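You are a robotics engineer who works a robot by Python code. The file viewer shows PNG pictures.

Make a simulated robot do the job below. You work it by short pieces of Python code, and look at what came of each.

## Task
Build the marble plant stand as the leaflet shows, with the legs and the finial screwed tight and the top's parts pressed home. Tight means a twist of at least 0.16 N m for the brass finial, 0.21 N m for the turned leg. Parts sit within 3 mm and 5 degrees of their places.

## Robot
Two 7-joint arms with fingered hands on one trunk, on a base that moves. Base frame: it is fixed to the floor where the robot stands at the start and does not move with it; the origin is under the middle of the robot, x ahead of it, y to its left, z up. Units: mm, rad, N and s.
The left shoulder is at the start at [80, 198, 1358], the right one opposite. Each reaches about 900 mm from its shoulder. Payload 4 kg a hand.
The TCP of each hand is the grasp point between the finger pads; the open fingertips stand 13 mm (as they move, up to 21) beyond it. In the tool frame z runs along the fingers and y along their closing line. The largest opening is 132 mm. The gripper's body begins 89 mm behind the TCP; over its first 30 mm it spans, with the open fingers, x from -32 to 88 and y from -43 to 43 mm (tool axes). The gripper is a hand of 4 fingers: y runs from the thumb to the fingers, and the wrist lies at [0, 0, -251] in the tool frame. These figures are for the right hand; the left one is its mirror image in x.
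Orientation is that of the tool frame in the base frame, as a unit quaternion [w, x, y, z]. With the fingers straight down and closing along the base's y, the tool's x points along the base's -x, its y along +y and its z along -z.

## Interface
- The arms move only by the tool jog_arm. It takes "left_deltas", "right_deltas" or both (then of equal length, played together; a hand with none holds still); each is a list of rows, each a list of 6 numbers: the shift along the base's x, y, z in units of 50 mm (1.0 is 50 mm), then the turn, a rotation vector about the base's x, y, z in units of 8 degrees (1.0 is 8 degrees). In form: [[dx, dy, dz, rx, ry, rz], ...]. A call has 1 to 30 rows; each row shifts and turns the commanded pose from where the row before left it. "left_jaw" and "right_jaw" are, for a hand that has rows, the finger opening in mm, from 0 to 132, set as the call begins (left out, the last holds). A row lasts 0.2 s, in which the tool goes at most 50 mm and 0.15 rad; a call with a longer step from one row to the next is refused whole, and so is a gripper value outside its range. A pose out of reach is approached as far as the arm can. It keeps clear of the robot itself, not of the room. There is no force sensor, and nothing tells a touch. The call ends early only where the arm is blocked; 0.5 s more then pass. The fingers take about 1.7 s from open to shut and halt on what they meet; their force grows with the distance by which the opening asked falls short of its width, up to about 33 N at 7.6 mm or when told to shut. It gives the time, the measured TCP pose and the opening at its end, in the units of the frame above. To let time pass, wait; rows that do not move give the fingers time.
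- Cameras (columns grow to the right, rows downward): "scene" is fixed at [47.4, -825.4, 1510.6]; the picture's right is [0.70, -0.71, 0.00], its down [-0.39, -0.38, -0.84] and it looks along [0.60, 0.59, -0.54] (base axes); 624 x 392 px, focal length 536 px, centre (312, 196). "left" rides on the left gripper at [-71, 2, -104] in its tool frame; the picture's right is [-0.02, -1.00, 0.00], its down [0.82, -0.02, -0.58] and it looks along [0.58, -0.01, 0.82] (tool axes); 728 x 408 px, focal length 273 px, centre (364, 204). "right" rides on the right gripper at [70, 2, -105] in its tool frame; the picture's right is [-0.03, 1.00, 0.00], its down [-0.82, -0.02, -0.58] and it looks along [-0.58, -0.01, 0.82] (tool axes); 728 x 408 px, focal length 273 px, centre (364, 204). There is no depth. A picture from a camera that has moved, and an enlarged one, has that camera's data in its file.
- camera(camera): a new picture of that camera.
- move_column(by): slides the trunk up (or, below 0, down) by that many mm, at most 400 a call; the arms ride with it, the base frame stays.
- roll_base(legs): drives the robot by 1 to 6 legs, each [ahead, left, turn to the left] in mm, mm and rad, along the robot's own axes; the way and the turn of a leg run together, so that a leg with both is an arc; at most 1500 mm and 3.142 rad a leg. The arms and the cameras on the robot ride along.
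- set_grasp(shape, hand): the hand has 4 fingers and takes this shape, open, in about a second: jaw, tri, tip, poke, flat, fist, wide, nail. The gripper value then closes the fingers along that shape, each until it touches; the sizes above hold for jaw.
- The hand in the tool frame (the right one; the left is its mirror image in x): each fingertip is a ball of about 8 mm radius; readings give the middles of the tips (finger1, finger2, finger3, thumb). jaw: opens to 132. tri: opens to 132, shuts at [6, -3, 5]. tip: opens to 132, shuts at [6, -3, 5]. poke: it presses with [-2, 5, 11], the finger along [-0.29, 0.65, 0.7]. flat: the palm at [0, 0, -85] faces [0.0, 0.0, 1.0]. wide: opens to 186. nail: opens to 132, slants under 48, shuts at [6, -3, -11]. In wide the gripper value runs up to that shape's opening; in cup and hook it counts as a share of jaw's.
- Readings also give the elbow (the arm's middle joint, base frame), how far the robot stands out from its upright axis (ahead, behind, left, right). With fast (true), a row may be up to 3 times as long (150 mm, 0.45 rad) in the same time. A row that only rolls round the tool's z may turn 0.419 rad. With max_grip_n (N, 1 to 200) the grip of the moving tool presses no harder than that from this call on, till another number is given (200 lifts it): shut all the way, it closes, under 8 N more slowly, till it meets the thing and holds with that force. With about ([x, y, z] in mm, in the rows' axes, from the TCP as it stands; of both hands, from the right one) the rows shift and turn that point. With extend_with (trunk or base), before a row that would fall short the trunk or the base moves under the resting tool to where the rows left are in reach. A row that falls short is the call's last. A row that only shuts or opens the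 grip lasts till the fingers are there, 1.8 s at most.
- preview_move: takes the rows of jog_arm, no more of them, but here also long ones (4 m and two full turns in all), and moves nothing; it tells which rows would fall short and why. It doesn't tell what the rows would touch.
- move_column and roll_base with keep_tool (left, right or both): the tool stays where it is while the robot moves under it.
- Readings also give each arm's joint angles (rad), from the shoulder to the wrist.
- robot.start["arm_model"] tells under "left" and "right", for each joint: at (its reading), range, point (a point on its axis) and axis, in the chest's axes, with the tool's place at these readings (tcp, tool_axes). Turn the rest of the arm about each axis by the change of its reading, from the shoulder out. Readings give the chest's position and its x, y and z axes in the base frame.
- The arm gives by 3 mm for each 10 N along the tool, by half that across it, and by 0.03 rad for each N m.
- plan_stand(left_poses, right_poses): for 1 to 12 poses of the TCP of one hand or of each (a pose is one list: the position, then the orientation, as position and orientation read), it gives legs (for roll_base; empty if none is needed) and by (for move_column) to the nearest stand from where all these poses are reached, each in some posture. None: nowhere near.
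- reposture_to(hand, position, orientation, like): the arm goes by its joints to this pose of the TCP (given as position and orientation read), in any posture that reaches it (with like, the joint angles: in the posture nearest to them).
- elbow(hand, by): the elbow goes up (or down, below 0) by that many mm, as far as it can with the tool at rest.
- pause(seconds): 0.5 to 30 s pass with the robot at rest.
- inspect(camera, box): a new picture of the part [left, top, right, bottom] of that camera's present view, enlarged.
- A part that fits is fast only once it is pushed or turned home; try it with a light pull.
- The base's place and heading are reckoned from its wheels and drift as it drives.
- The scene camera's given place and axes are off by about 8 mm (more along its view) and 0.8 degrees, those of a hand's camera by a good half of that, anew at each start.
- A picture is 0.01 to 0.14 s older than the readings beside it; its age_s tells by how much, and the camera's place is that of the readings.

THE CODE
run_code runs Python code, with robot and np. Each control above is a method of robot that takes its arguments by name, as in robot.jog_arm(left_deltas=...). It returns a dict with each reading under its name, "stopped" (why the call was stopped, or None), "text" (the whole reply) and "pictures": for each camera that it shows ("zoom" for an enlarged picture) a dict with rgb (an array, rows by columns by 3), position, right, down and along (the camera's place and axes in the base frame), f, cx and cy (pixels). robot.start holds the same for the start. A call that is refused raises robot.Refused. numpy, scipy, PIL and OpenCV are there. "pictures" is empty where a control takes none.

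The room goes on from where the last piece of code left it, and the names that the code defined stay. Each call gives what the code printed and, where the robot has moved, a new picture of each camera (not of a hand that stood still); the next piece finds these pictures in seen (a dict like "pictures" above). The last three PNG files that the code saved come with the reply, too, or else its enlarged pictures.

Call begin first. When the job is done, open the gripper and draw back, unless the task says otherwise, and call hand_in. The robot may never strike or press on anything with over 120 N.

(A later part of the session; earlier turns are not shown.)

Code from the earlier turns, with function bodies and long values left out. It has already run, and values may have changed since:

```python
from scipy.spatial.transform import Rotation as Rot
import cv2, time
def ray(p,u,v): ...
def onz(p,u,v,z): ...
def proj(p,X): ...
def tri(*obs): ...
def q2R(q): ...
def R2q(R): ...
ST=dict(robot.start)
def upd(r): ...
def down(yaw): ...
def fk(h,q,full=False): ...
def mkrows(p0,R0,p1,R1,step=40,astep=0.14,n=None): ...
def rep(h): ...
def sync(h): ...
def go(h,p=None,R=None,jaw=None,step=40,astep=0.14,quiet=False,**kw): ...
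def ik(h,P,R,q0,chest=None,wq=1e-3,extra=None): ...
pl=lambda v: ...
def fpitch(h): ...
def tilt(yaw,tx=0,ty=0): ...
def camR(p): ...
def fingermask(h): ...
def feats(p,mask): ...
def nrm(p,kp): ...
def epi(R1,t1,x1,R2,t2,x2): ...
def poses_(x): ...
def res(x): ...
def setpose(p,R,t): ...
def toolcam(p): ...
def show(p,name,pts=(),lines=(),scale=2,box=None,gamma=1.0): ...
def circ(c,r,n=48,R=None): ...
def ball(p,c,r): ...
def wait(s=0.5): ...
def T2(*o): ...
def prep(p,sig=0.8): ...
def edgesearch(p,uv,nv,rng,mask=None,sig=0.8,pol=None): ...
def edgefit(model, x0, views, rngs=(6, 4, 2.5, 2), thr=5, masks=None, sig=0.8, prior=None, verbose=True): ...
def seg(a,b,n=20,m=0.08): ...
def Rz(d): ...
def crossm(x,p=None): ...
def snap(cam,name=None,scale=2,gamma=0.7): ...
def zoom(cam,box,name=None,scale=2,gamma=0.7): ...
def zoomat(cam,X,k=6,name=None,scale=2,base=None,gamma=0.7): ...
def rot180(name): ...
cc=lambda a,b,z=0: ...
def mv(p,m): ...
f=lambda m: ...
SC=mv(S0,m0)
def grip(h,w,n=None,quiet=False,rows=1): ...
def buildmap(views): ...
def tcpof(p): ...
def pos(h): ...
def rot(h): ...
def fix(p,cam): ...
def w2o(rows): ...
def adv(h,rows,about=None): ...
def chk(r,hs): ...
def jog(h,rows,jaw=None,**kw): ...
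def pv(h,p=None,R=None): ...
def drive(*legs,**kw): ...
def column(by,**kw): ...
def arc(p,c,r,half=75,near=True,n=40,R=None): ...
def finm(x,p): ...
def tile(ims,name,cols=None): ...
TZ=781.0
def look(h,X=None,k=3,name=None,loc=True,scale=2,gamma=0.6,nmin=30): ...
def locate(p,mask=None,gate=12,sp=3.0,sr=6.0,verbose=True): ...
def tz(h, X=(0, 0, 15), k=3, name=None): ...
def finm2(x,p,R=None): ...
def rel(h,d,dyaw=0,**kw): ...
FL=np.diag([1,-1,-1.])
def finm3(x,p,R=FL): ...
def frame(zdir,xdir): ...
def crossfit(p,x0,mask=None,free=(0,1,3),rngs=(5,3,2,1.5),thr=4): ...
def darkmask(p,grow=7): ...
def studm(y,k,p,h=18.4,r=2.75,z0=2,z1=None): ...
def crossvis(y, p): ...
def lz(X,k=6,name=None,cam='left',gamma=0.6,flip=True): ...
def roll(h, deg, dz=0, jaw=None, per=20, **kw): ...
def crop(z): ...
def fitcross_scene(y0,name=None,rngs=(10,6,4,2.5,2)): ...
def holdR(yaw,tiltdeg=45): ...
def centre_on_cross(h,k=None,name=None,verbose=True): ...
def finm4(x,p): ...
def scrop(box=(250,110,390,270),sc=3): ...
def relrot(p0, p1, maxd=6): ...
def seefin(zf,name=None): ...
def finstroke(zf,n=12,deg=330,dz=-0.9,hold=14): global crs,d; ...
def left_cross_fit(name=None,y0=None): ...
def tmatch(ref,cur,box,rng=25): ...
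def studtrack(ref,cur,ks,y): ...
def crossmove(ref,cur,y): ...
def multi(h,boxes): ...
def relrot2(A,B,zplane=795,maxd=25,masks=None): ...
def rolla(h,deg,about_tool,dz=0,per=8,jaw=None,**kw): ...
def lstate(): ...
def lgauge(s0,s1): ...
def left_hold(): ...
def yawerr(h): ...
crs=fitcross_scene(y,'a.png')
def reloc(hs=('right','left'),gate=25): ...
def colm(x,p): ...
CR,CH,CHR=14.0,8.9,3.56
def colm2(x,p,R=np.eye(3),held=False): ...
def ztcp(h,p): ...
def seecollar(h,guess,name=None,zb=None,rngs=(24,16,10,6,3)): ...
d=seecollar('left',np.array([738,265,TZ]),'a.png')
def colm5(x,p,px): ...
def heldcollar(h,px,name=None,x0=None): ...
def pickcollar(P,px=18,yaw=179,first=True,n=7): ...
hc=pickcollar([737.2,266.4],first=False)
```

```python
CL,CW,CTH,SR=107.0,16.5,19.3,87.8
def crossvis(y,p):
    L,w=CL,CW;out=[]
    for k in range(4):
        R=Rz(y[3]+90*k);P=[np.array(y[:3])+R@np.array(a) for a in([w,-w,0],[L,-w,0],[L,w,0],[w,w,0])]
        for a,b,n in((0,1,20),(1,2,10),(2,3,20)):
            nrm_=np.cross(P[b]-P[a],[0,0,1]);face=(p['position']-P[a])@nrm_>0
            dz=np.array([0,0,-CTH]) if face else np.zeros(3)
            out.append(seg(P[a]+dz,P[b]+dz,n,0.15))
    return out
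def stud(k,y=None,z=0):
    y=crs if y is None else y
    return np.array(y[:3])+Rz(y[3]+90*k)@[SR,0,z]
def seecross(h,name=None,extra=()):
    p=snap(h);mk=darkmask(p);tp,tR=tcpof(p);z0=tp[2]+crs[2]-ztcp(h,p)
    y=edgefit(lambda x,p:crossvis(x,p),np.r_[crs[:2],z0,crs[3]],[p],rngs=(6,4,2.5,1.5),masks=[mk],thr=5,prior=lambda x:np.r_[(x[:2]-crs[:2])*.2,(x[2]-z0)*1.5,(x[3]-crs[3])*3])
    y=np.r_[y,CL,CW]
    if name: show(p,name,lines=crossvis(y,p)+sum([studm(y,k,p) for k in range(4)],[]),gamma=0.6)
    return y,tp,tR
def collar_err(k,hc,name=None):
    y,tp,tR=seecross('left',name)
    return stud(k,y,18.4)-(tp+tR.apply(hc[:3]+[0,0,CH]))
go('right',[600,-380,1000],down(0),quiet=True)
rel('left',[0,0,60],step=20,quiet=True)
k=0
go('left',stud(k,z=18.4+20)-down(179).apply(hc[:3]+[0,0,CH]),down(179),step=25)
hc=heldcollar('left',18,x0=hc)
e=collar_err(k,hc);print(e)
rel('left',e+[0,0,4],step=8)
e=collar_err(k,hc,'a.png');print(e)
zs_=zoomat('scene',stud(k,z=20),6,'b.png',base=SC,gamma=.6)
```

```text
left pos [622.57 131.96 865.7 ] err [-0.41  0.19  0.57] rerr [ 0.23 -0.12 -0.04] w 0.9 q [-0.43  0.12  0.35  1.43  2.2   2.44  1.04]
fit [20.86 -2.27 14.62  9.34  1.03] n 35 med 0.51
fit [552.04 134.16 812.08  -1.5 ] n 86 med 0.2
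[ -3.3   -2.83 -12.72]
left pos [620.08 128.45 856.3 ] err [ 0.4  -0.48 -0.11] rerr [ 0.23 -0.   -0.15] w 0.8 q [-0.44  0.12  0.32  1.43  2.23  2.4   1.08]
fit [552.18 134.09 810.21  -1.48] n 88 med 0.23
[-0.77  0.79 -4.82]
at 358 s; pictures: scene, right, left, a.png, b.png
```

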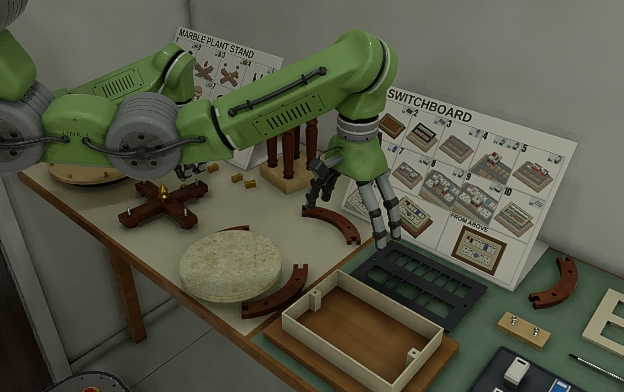

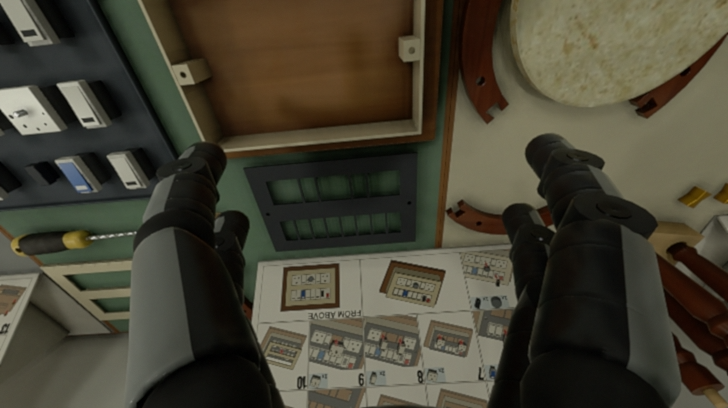

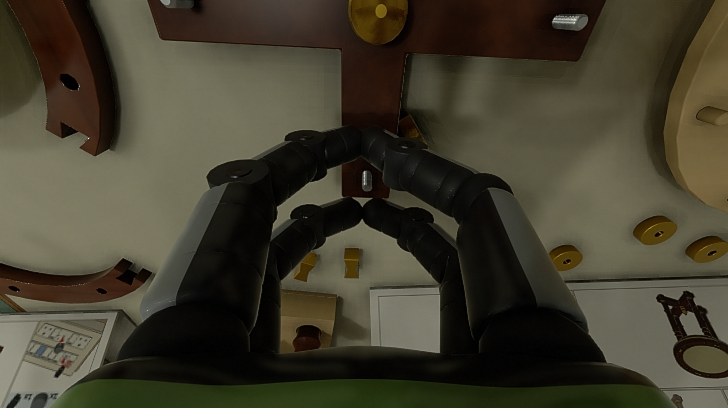

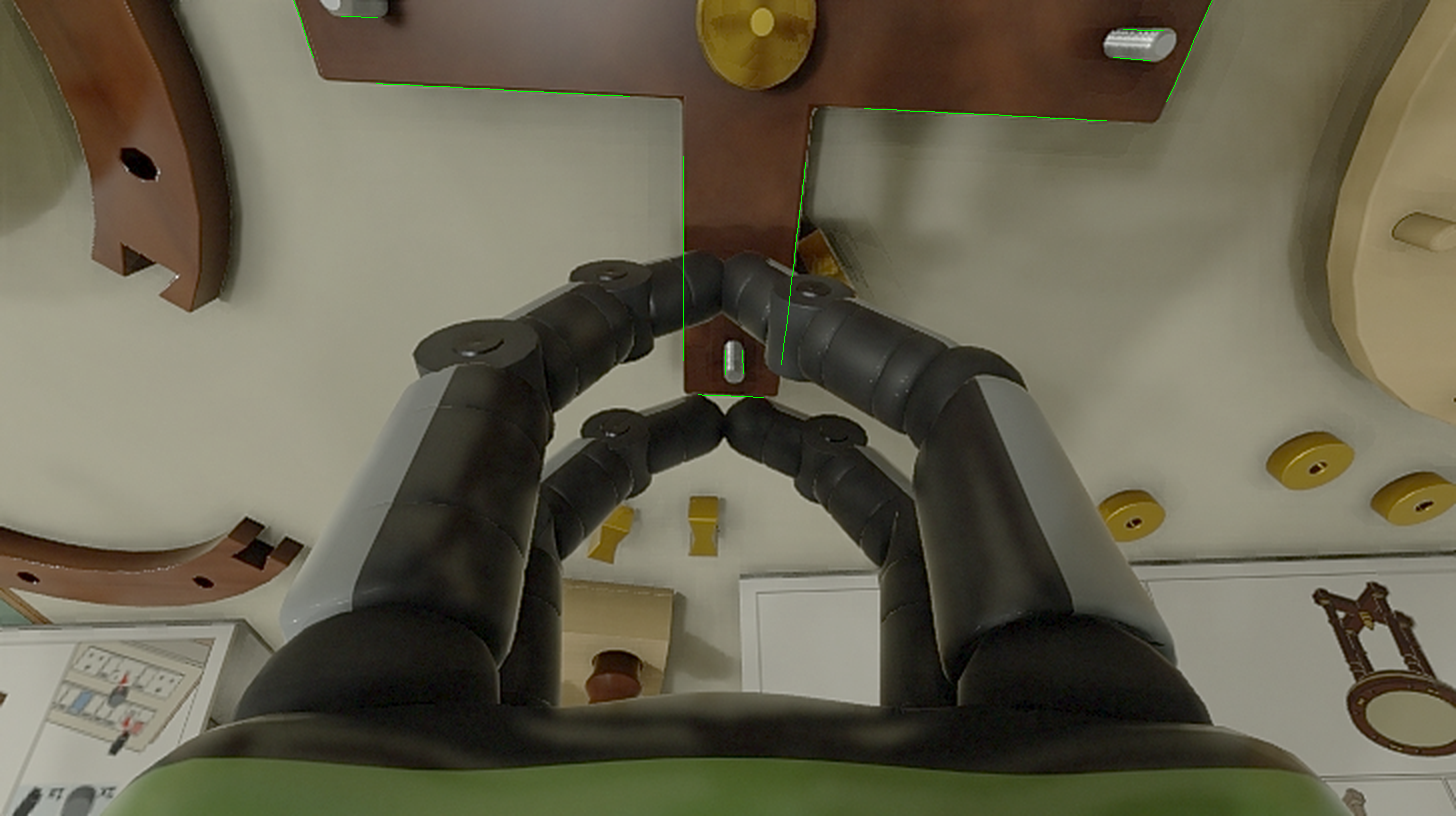

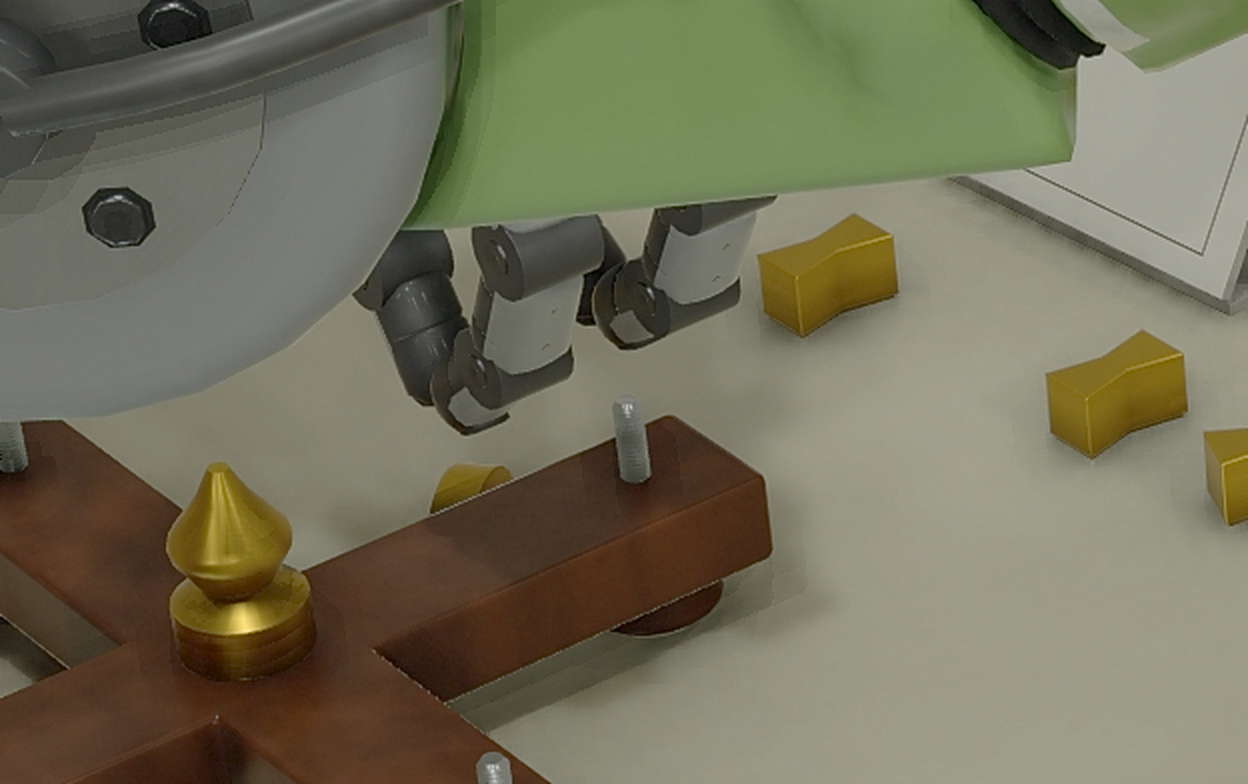

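```python
go('left',[640,170,880],down(179),jaw=90)
K1=look('left',[625,162,795],4,'a.png')
go('left',[625,170,870],down(100),jaw=90)
K2=look('left',[625,162,795],4,'b.png')
```

```text
left pos [639.6  169.89 880.2 ] err [-0.4  -0.11  0.2 ] rerr [ 0.   -0.   -0.15] w 84.7 q [-0.33  0.11  0.4   1.42  2.16  2.5   0.89]
left pos [624.6  168.86 870.4 ] err [-0.4  -1.14  0.4 ] rerr [-0.1   0.24 -0.07] w 87.7 q [-0.35 -0.02  0.58  1.32  2.23  2.4  -0.4 ]
at 361 s; pictures: scene, left, a.png, b.png
```

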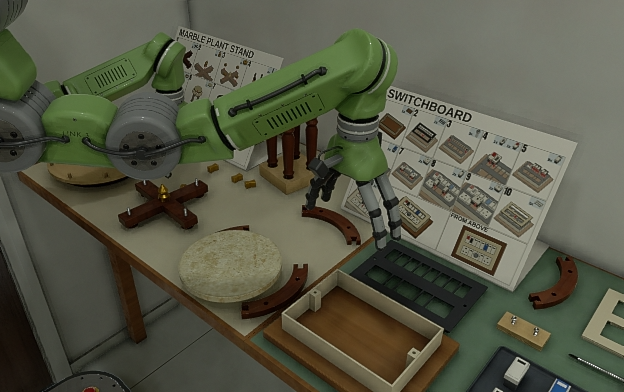

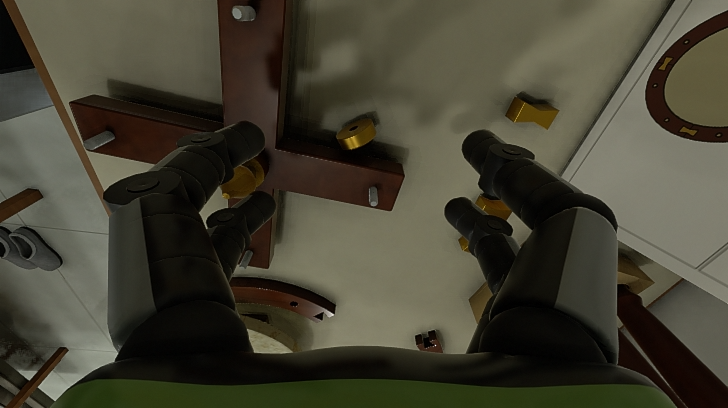

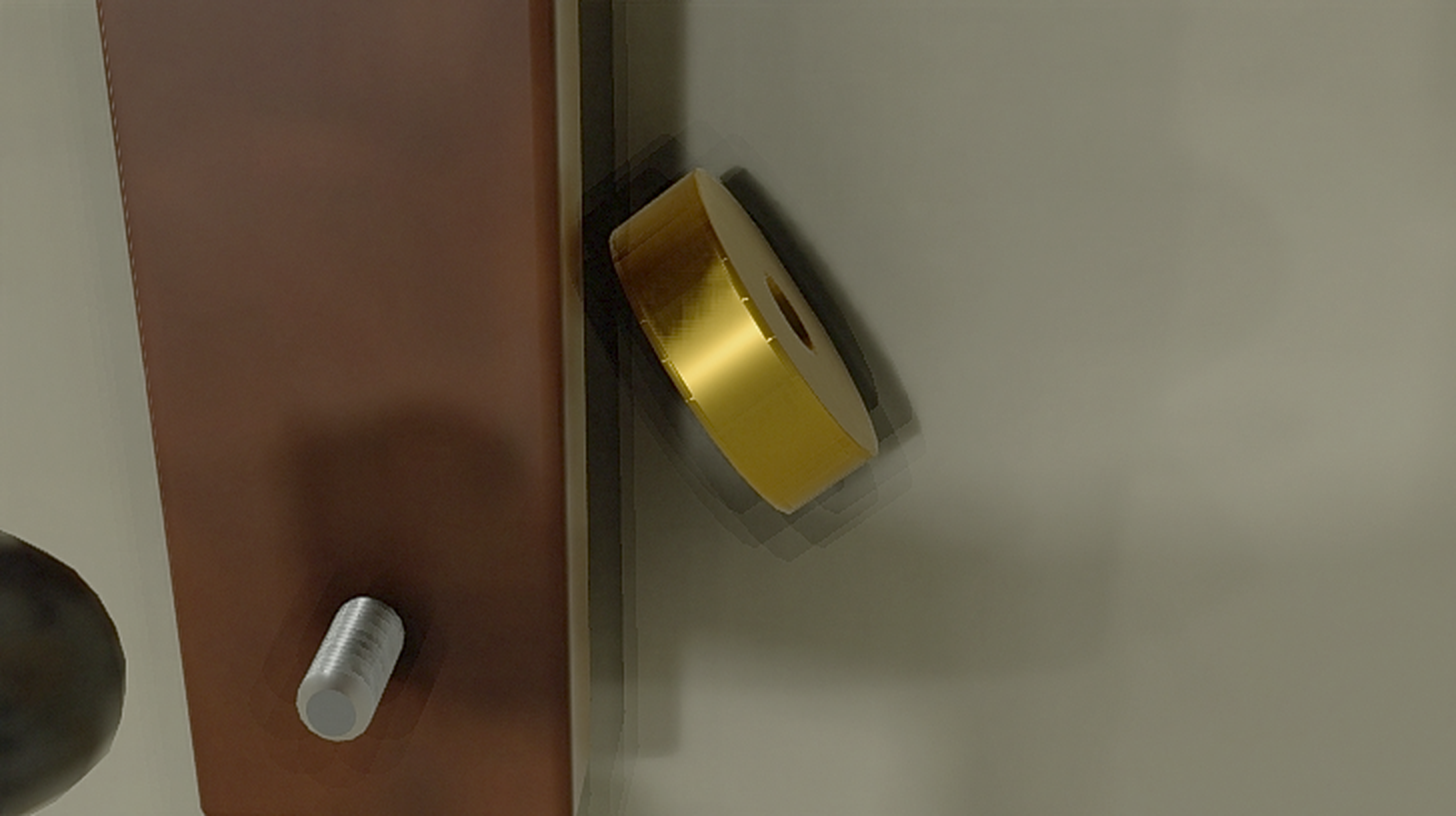

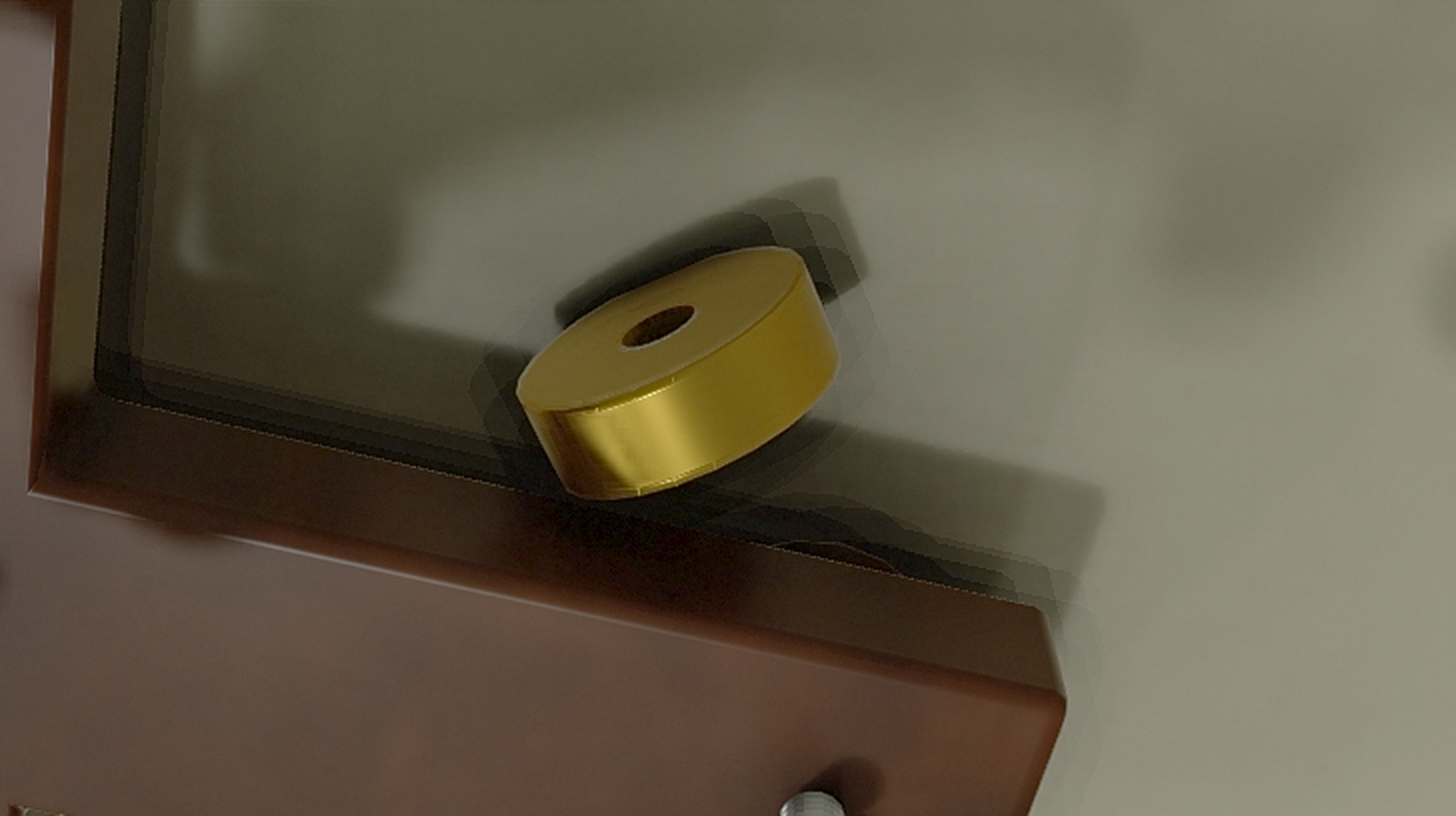

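```python
def movecross(h,k,yaw,dxy,dyaw=0):
    global crs
    A=lambda:np.array(crs[:3])+Rz(crs[3]+90*k)@[54,0,0]
    go(h,A()+[0,0,65],down(yaw+crs[3]),jaw=52,quiet=True)
    y,tp,tR=seecross(h);d=np.array(y[:3])+Rz(y[3]+90*k)@[54,0,0]-tp;print(d)
    rel(h,d+[0,0,-5],step=12)
    grip(h,24,n=200);wait()
    rel(h,[0,0,3],step=2,quiet=True)
    a0=A();crs=crs.copy();crs[:2]+=dxy;crs[3]+=dyaw
    rel(h,A()-a0,dyaw,step=6,astep=0.05,quiet=True)
    rel(h,[0,0,-3],step=2,quiet=True)
    grip(h,52,quiet=True);rel(h,[0,0,70],step=15)
movecross('left',3,90,[0,-30])
go('left',[625,175,880],down(120),jaw=90)
crs=fitcross_scene(crs)
K3=look('left',[625,162,795],4,'b.png')
def colv(x,p):
    n=np.array([np.cos(np.radians(x[3])),np.sin(np.radians(x[3])),0]);R=np.stack([np.cross([0,0,1],n),[0,0,1],n],1)
    c=np.array(x[:3]);return [circ(c+n*CH/2,CR,60,R=R),circ(c+n*CH/2,CHR,20,R=R),circ(c-n*CH/2,CR,60,R=R)[3:28]]
P,_=tri((K1,790/2,312/2),(K2,658/2,328/2));print(P)
cv=edgefit(colv,np.r_[P+[2.2,-3.9,0],120],[K1,K2],rngs=(14,10,6,3),thr=3)
show(K3,'b.png',lines=colv(cv,K3),gamma=.6);
```

```text
fit [553.59 135.22 812.12  -1.47] n 131 med 0.19
[  3.83   2.24 -64.55]
left pos [552.77  82.12 806.3 ] err [-0.85 -0.13 -0.65] rerr [-0.08  0.41  0.09] w 51.5 q [-0.61 -0.05  0.42  1.36  2.39  2.17 -0.17]
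left w 32.9 [[-17.9, 21.9, 4.0], [18.6, 21.8, 3.5], [18.1, -20.2, 2.8], [-19.1, -20.4, 3.5]]
left pos [551.73  52.82 877.4 ] err [-1.9   0.57  0.45] rerr [0.08 0.08 0.09] w 51.7 q [-0.68 -0.05  0.6   1.36  2.19  2.46 -0.3 ]
left pos [622.79 175.96 881.4 ] err [-2.21  0.96  1.4 ] rerr [-0.   -0.    0.11] w 86.7 q [-0.33 -0.02  0.58  1.37  2.17  2.48 -0.12]
fit [552.2  103.46  -0.82] n 164 med 0.24
[617.42 167.3  792.93]
fit [620.05 163.75 793.09 125.44] n 204 med 0.38
at 374 s; pictures: scene, left, b.png
```

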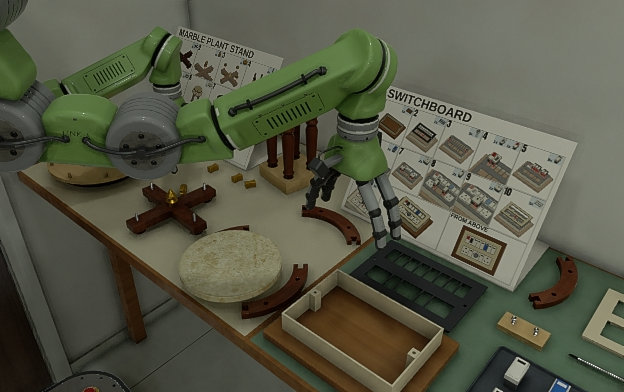

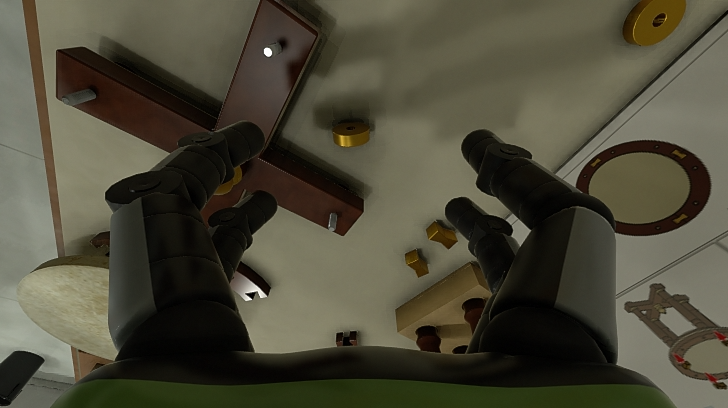

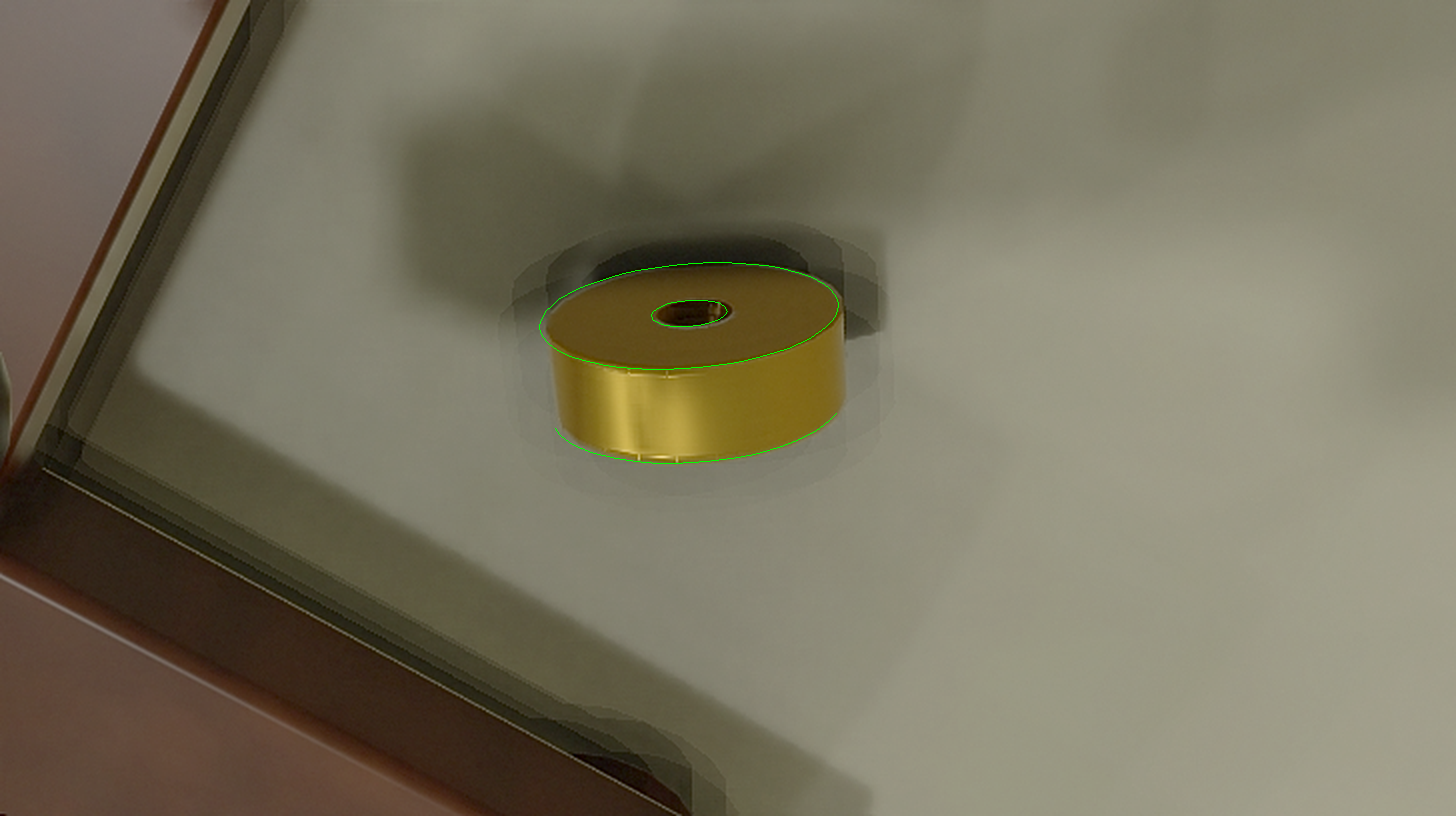

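```python
R_=down(215.4);n_=np.array([np.cos(np.radians(125.4)),np.sin(np.radians(125.4)),0])
ball0=np.array([620.05,163.75,803.5])-n_*17
P=ball0-R_.apply([-18,50,5])
go('left',P+[0,0,60],R_,jaw=84);go('left',P,R_,step=10);print(ST['left_fingertips'])
z,t=tz('left',(-18,35,10),3,'a.png')
rel('left',n_*17,step=1.5)
wait()
rel('left',[0,0,50],step=15)
K3=look('left',[612,175,785],3,'b.png')
```

```text
left pos [613.74 201.54 870.3 ] err [-1.87  0.47  1.8 ] rerr [0.18 0.18 0.1 ] w 82.3 q [-0.28  0.04  0.33  1.58  2.12  2.54  1.45]
left pos [616.34 200.85 811.1 ] err [ 0.73 -0.23  2.6 ] rerr [-0.18 -0.18 -0.01] w 82.3 q [-0.27  0.09  0.17  1.53  2.35  2.22  1.67]
[[-18.0, 50.0, 5.1], [17.7, 50.2, 4.9], [18.3, -50.4, 4.9], [-19.1, -48.7, 5.8]]
left pos [606.61 216.63 808.6 ] err [0.85 1.7  0.1 ] rerr [-0.29 -0.21 -0.01] w 82.3 q [-0.24  0.04  0.18  1.57  2.35  2.23  1.63]
left pos [604.71 217.13 858.2 ] err [-1.05  2.19 -0.3 ] rerr [-0.26 -0.32 -0.01] w 82.3 q [-0.24 -0.    0.31  1.63  2.16  2.5   1.45]
at 383 s; pictures: scene, left, a.png, b.png
```

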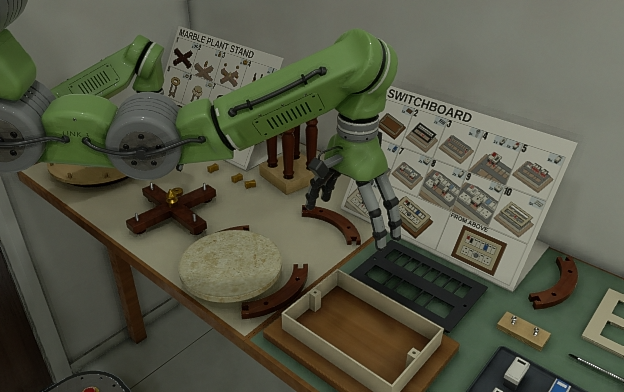

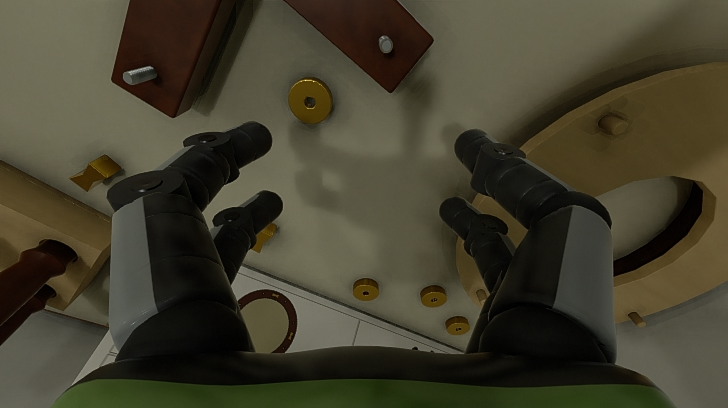

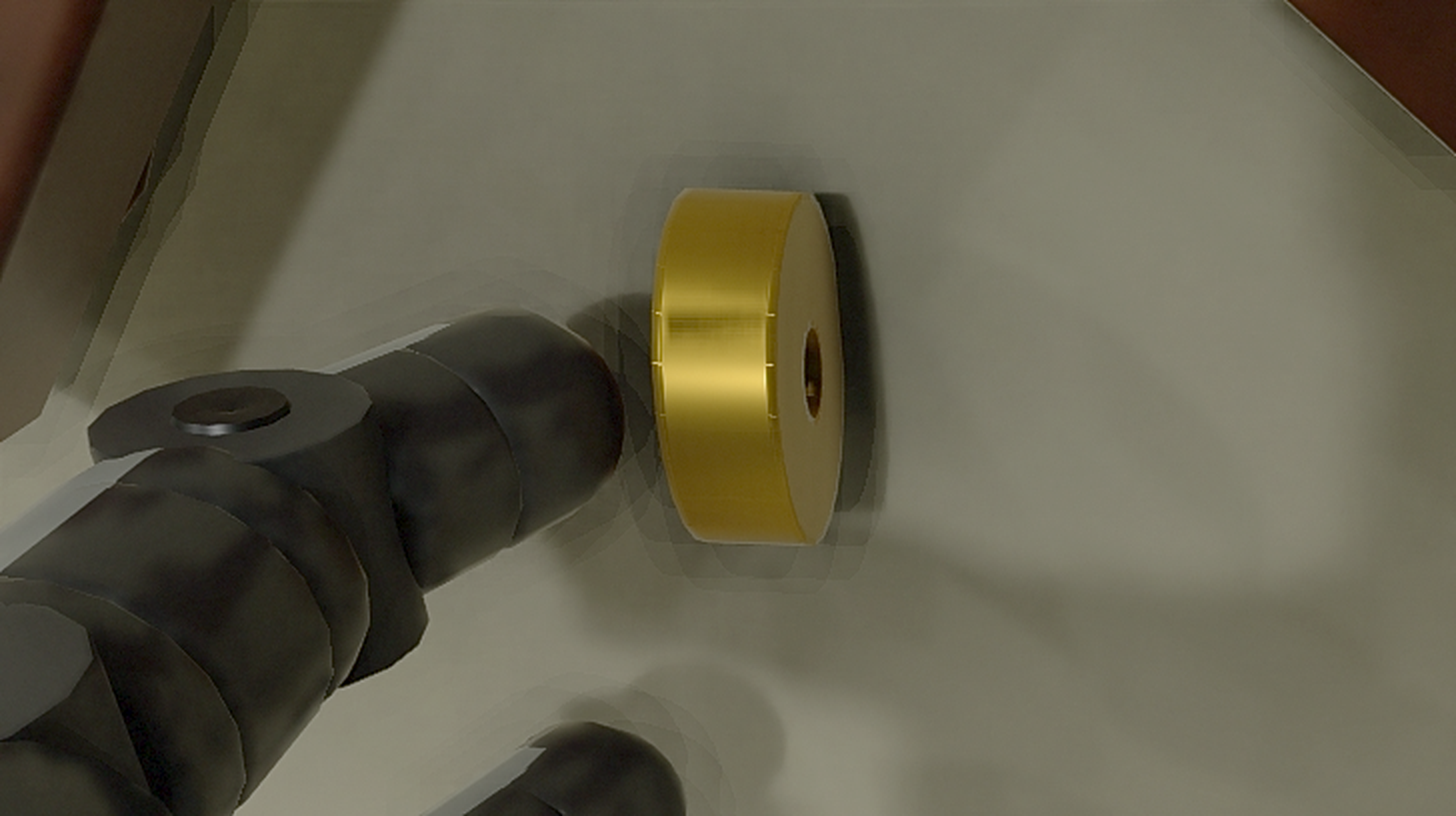

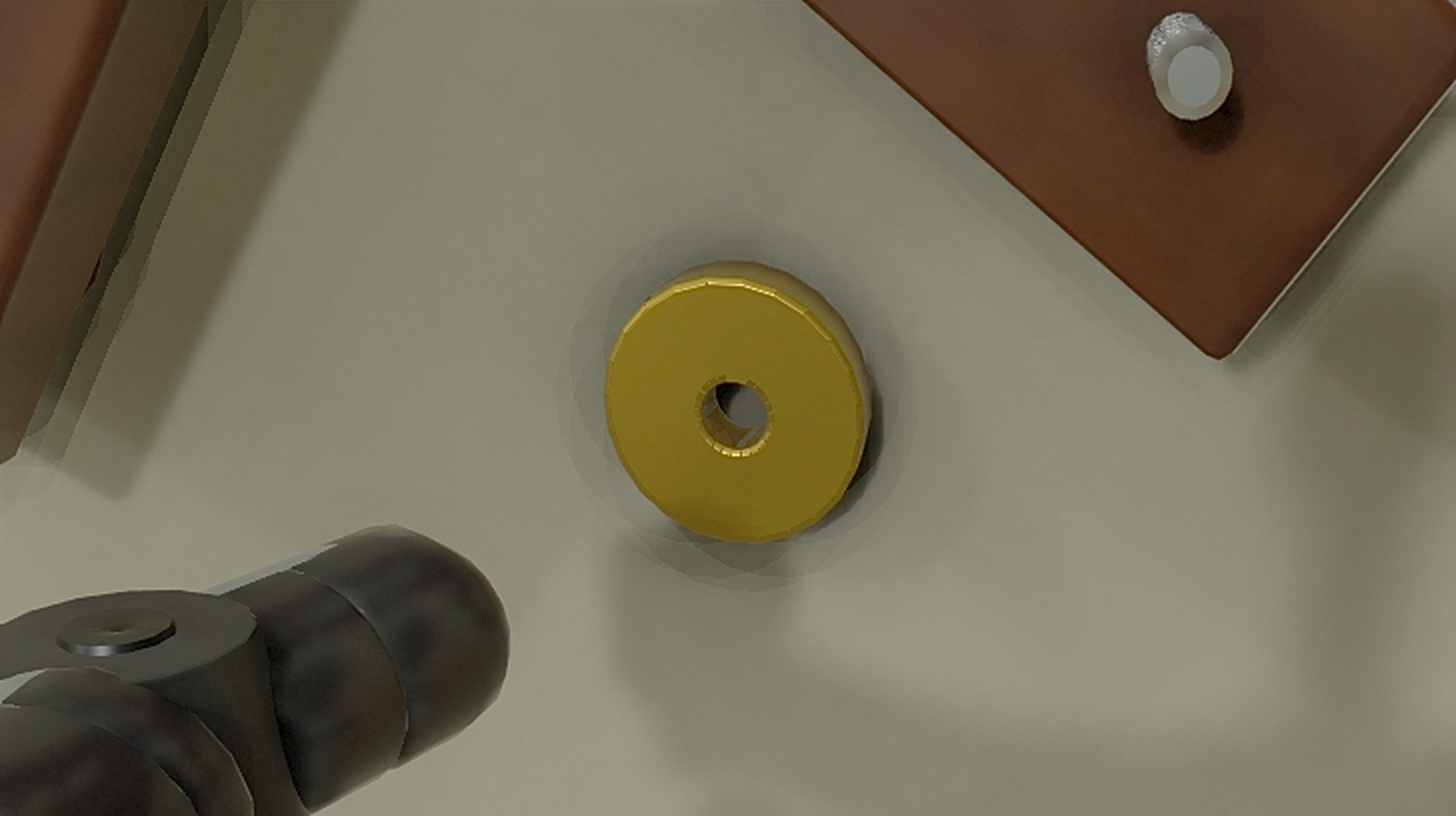

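```python
Pc=onz(K3,735/2,415/2,TZ+8);print(Pc)
rel('left',[0,0,20],quiet=True)
upd(robot.set_grasp(shape='nail',hand='left'))
grip('left',40)
px=-18;R_=down(220);o=R_.apply([px,0,0]);P=np.r_[Pc[:2],TZ]
go('left',P-o+[0,0,40],R_,step=15)
go('left',P-o+[0,0,12],R_,step=10)
d=seecollar('left',P,'a.png')-o;print(d,ST['left_fingertips'])
rel('left',[d[0],d[1],d[2]+3],step=4)
d=seecollar('left',P,'a.png')-o;print(d,ST['left_fingertips'])
zoomat('scene',P+[0,0,10],6,'b.png',base=SC,gamma=.6);
```

```text
[610.84 176.   789.  ]
left w 36.0 [[-18.0, 24.6, -10.6], [17.8, 25.3, -10.0], [18.0, -24.7, -12.0], [-18.6, -28.2, -10.5]]
left pos [624.46 188.96 821.6 ] err [-0.16  1.39  0.6 ] rerr [0.07 0.15 0.24] w 38.4 q [-0.3   0.13  0.16  1.51  2.32  2.27  1.75]
left pos [625.46 189.77 793.8 ] err [0.84 2.19 0.8 ] rerr [ 0.11  0.04 -0.01] w 38.2 q [-0.3   0.16  0.11  1.46  2.4   2.13  1.83]
fit [611.32 177.31 779.15] n 127 med 0.36
[  0.34  -0.45 -14.87] [[-17.5, 26.8, -10.9], [18.4, 28.1, -11.4], [17.5, -26.6, -10.3], [-17.7, -27.8, -11.2]]
left pos [626.26 190.97 782.5 ] err [1.3  3.84 1.37] rerr [-0.  -0.   0.1] w 38.5 q [-0.3   0.17  0.09  1.44  2.44  2.08  1.86]
fit [610.51 178.06 779.4 ] n 127 med 0.4
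[ 0.01 -0.12 -3.04] [[-17.5, 26.8, -10.9], [18.4, 28.1, -11.4], [17.5, -26.6, -10.3], [-17.7, -27.8, -11.2]]
at 390 s; pictures: scene, left, a.png, b.png
```

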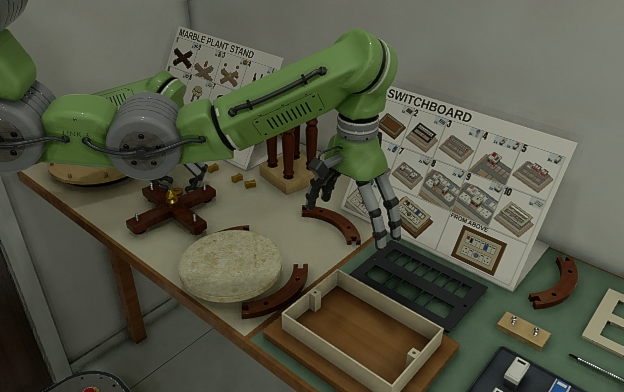

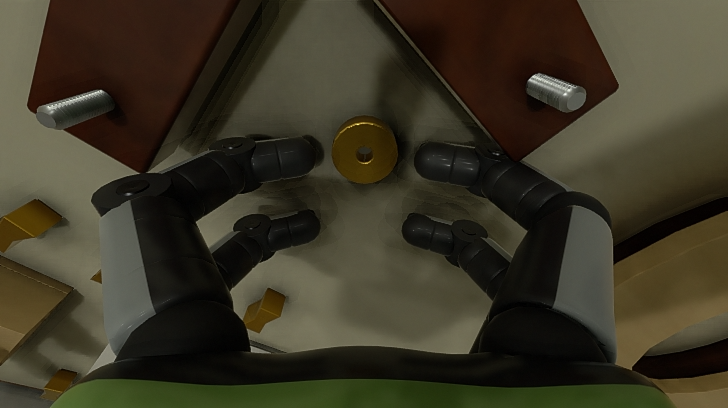

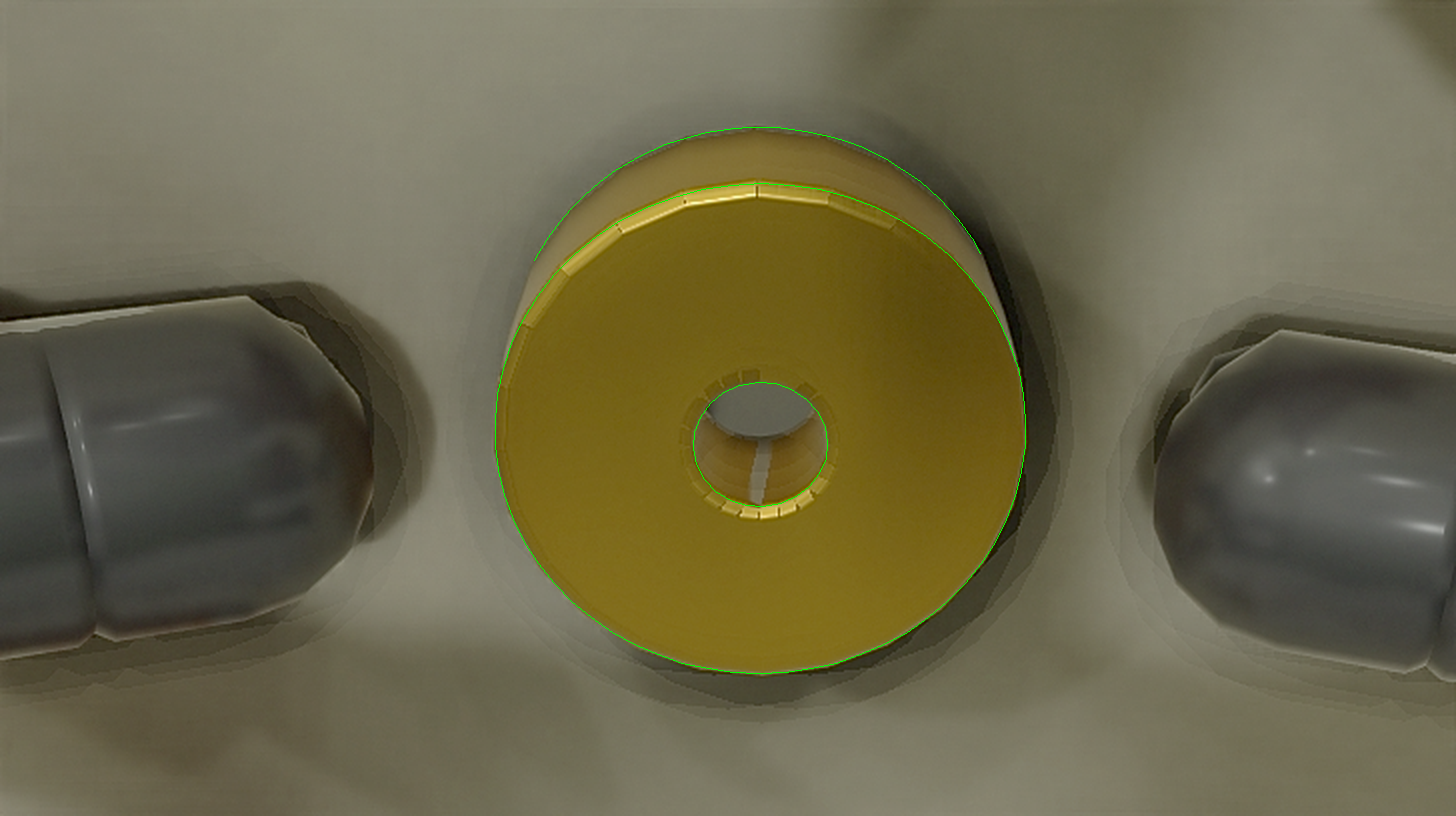

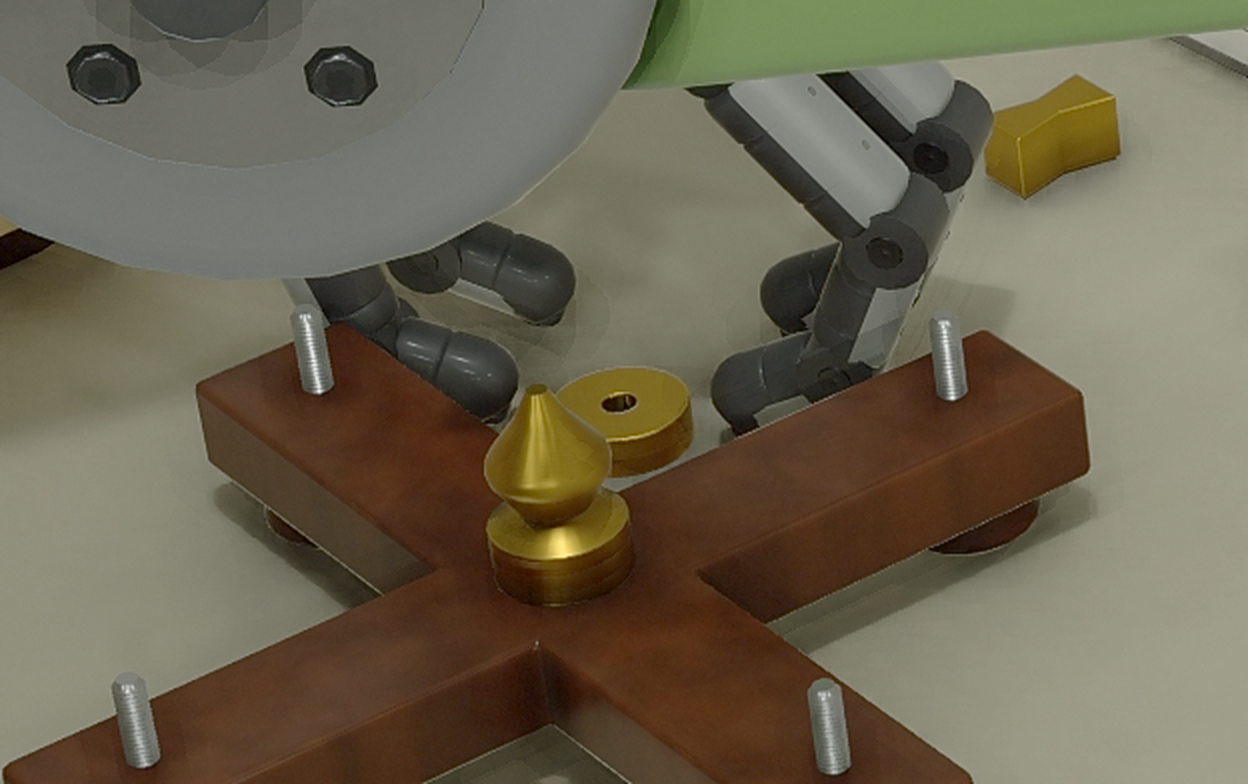

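```python
rel('left',[0,0,-6],step=2)
grip('left',0,n=5);wait(1);print(ST['left_fingertips'],ST['left_width'])
def heldcollar(h,px,name=None,x0=None,zt=4.5,wz=1.5):
    z,t=tz(h,(px,0,zt),4)
    x=edgefit(lambda x,p:colm5(x,p,px),[px,0,zt,0,0] if x0 is None else x0,[t],rngs=(20,14,10,6,3),thr=2.5,prior=lambda x:[(x[2]-zt)*wz,x[3]*0.5])
    if name: show(t,name,lines=colm5(x,t,px),gamma=.6)
    return x
x0=heldcollar('left',px,'a.png',zt=-10.5)
rel('left',[0,0,7],step=3);x1=heldcollar('left',px,None,x0,zt=-10.5);print(ST['left_fingertips'],ST['left_width'])
for i in range(3):
    wait(2);x1=heldcollar('left',px,'b.png',x1,zt=-10.5);print(ST['left_fingertips'],ST['left_width'])
zoomat('scene',P+[0,0,10],6,'c.png',base=SC,gamma=.6);
```

```text
left pos [625.46 189.27 777.9 ] err [0.5  2.14 2.77] rerr [-0.   -0.   -0.01] w 39.6 q [-0.3   0.17  0.08  1.43  2.45  2.05  1.88]
left w 30.2 [[-17.8, 21.0, -10.5], [18.2, 21.2, -10.9], [17.7, -20.4, -11.2], [-17.5, -22.8, -10.5]]
[[-17.9, 18.9, -11.2], [17.4, 7.4, -11.2], [17.6, -6.7, -11.0], [-17.7, -22.4, -11.6]] 14.6
fit [-17.62  -1.62 -11.95  -0.36   0.68] n 93 med 0.28
left pos [624.67 187.36 782.5 ] err [-0.3   0.24  0.37] rerr [-0.  -0.   0.1] w 10.7 q [-0.3   0.16  0.09  1.44  2.44  2.08  1.86]
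fit [-17.62   0.46 -11.79   0.47  -4.37] n 75 med 0.59
[[-18.3, 18.5, -9.5], [18.2, 7.1, -11.1], [18.3, -6.0, -11.1], [-18.1, -19.3, -9.5]] 10.7
fit [-17.56   0.39 -11.73   0.49  -4.24] n 72 med 0.46
[[-18.3, 18.5, -9.5], [18.2, 7.1, -11.1], [18.3, -6.0, -11.1], [-18.1, -19.3, -9.5]] 10.1
fit [-17.65   0.34 -10.93  -0.07  -0.21] n 93 med 0.28
[[-18.3, 18.5, -9.5], [18.2, 7.1, -11.1], [18.3, -6.0, -11.1], [-18.1, -19.3, -9.5]] 10.1
fit [-17.65   0.35 -10.93  -0.05  -0.29] n 93 med 0.25
[[-18.3, 18.5, -9.5], [18.2, 7.1, -11.1], [18.3, -6.0, -11.1], [-18.1, -19.3, -9.5]] 10.1
at 400 s; pictures: scene, left, a.png, b.png, c.png
```

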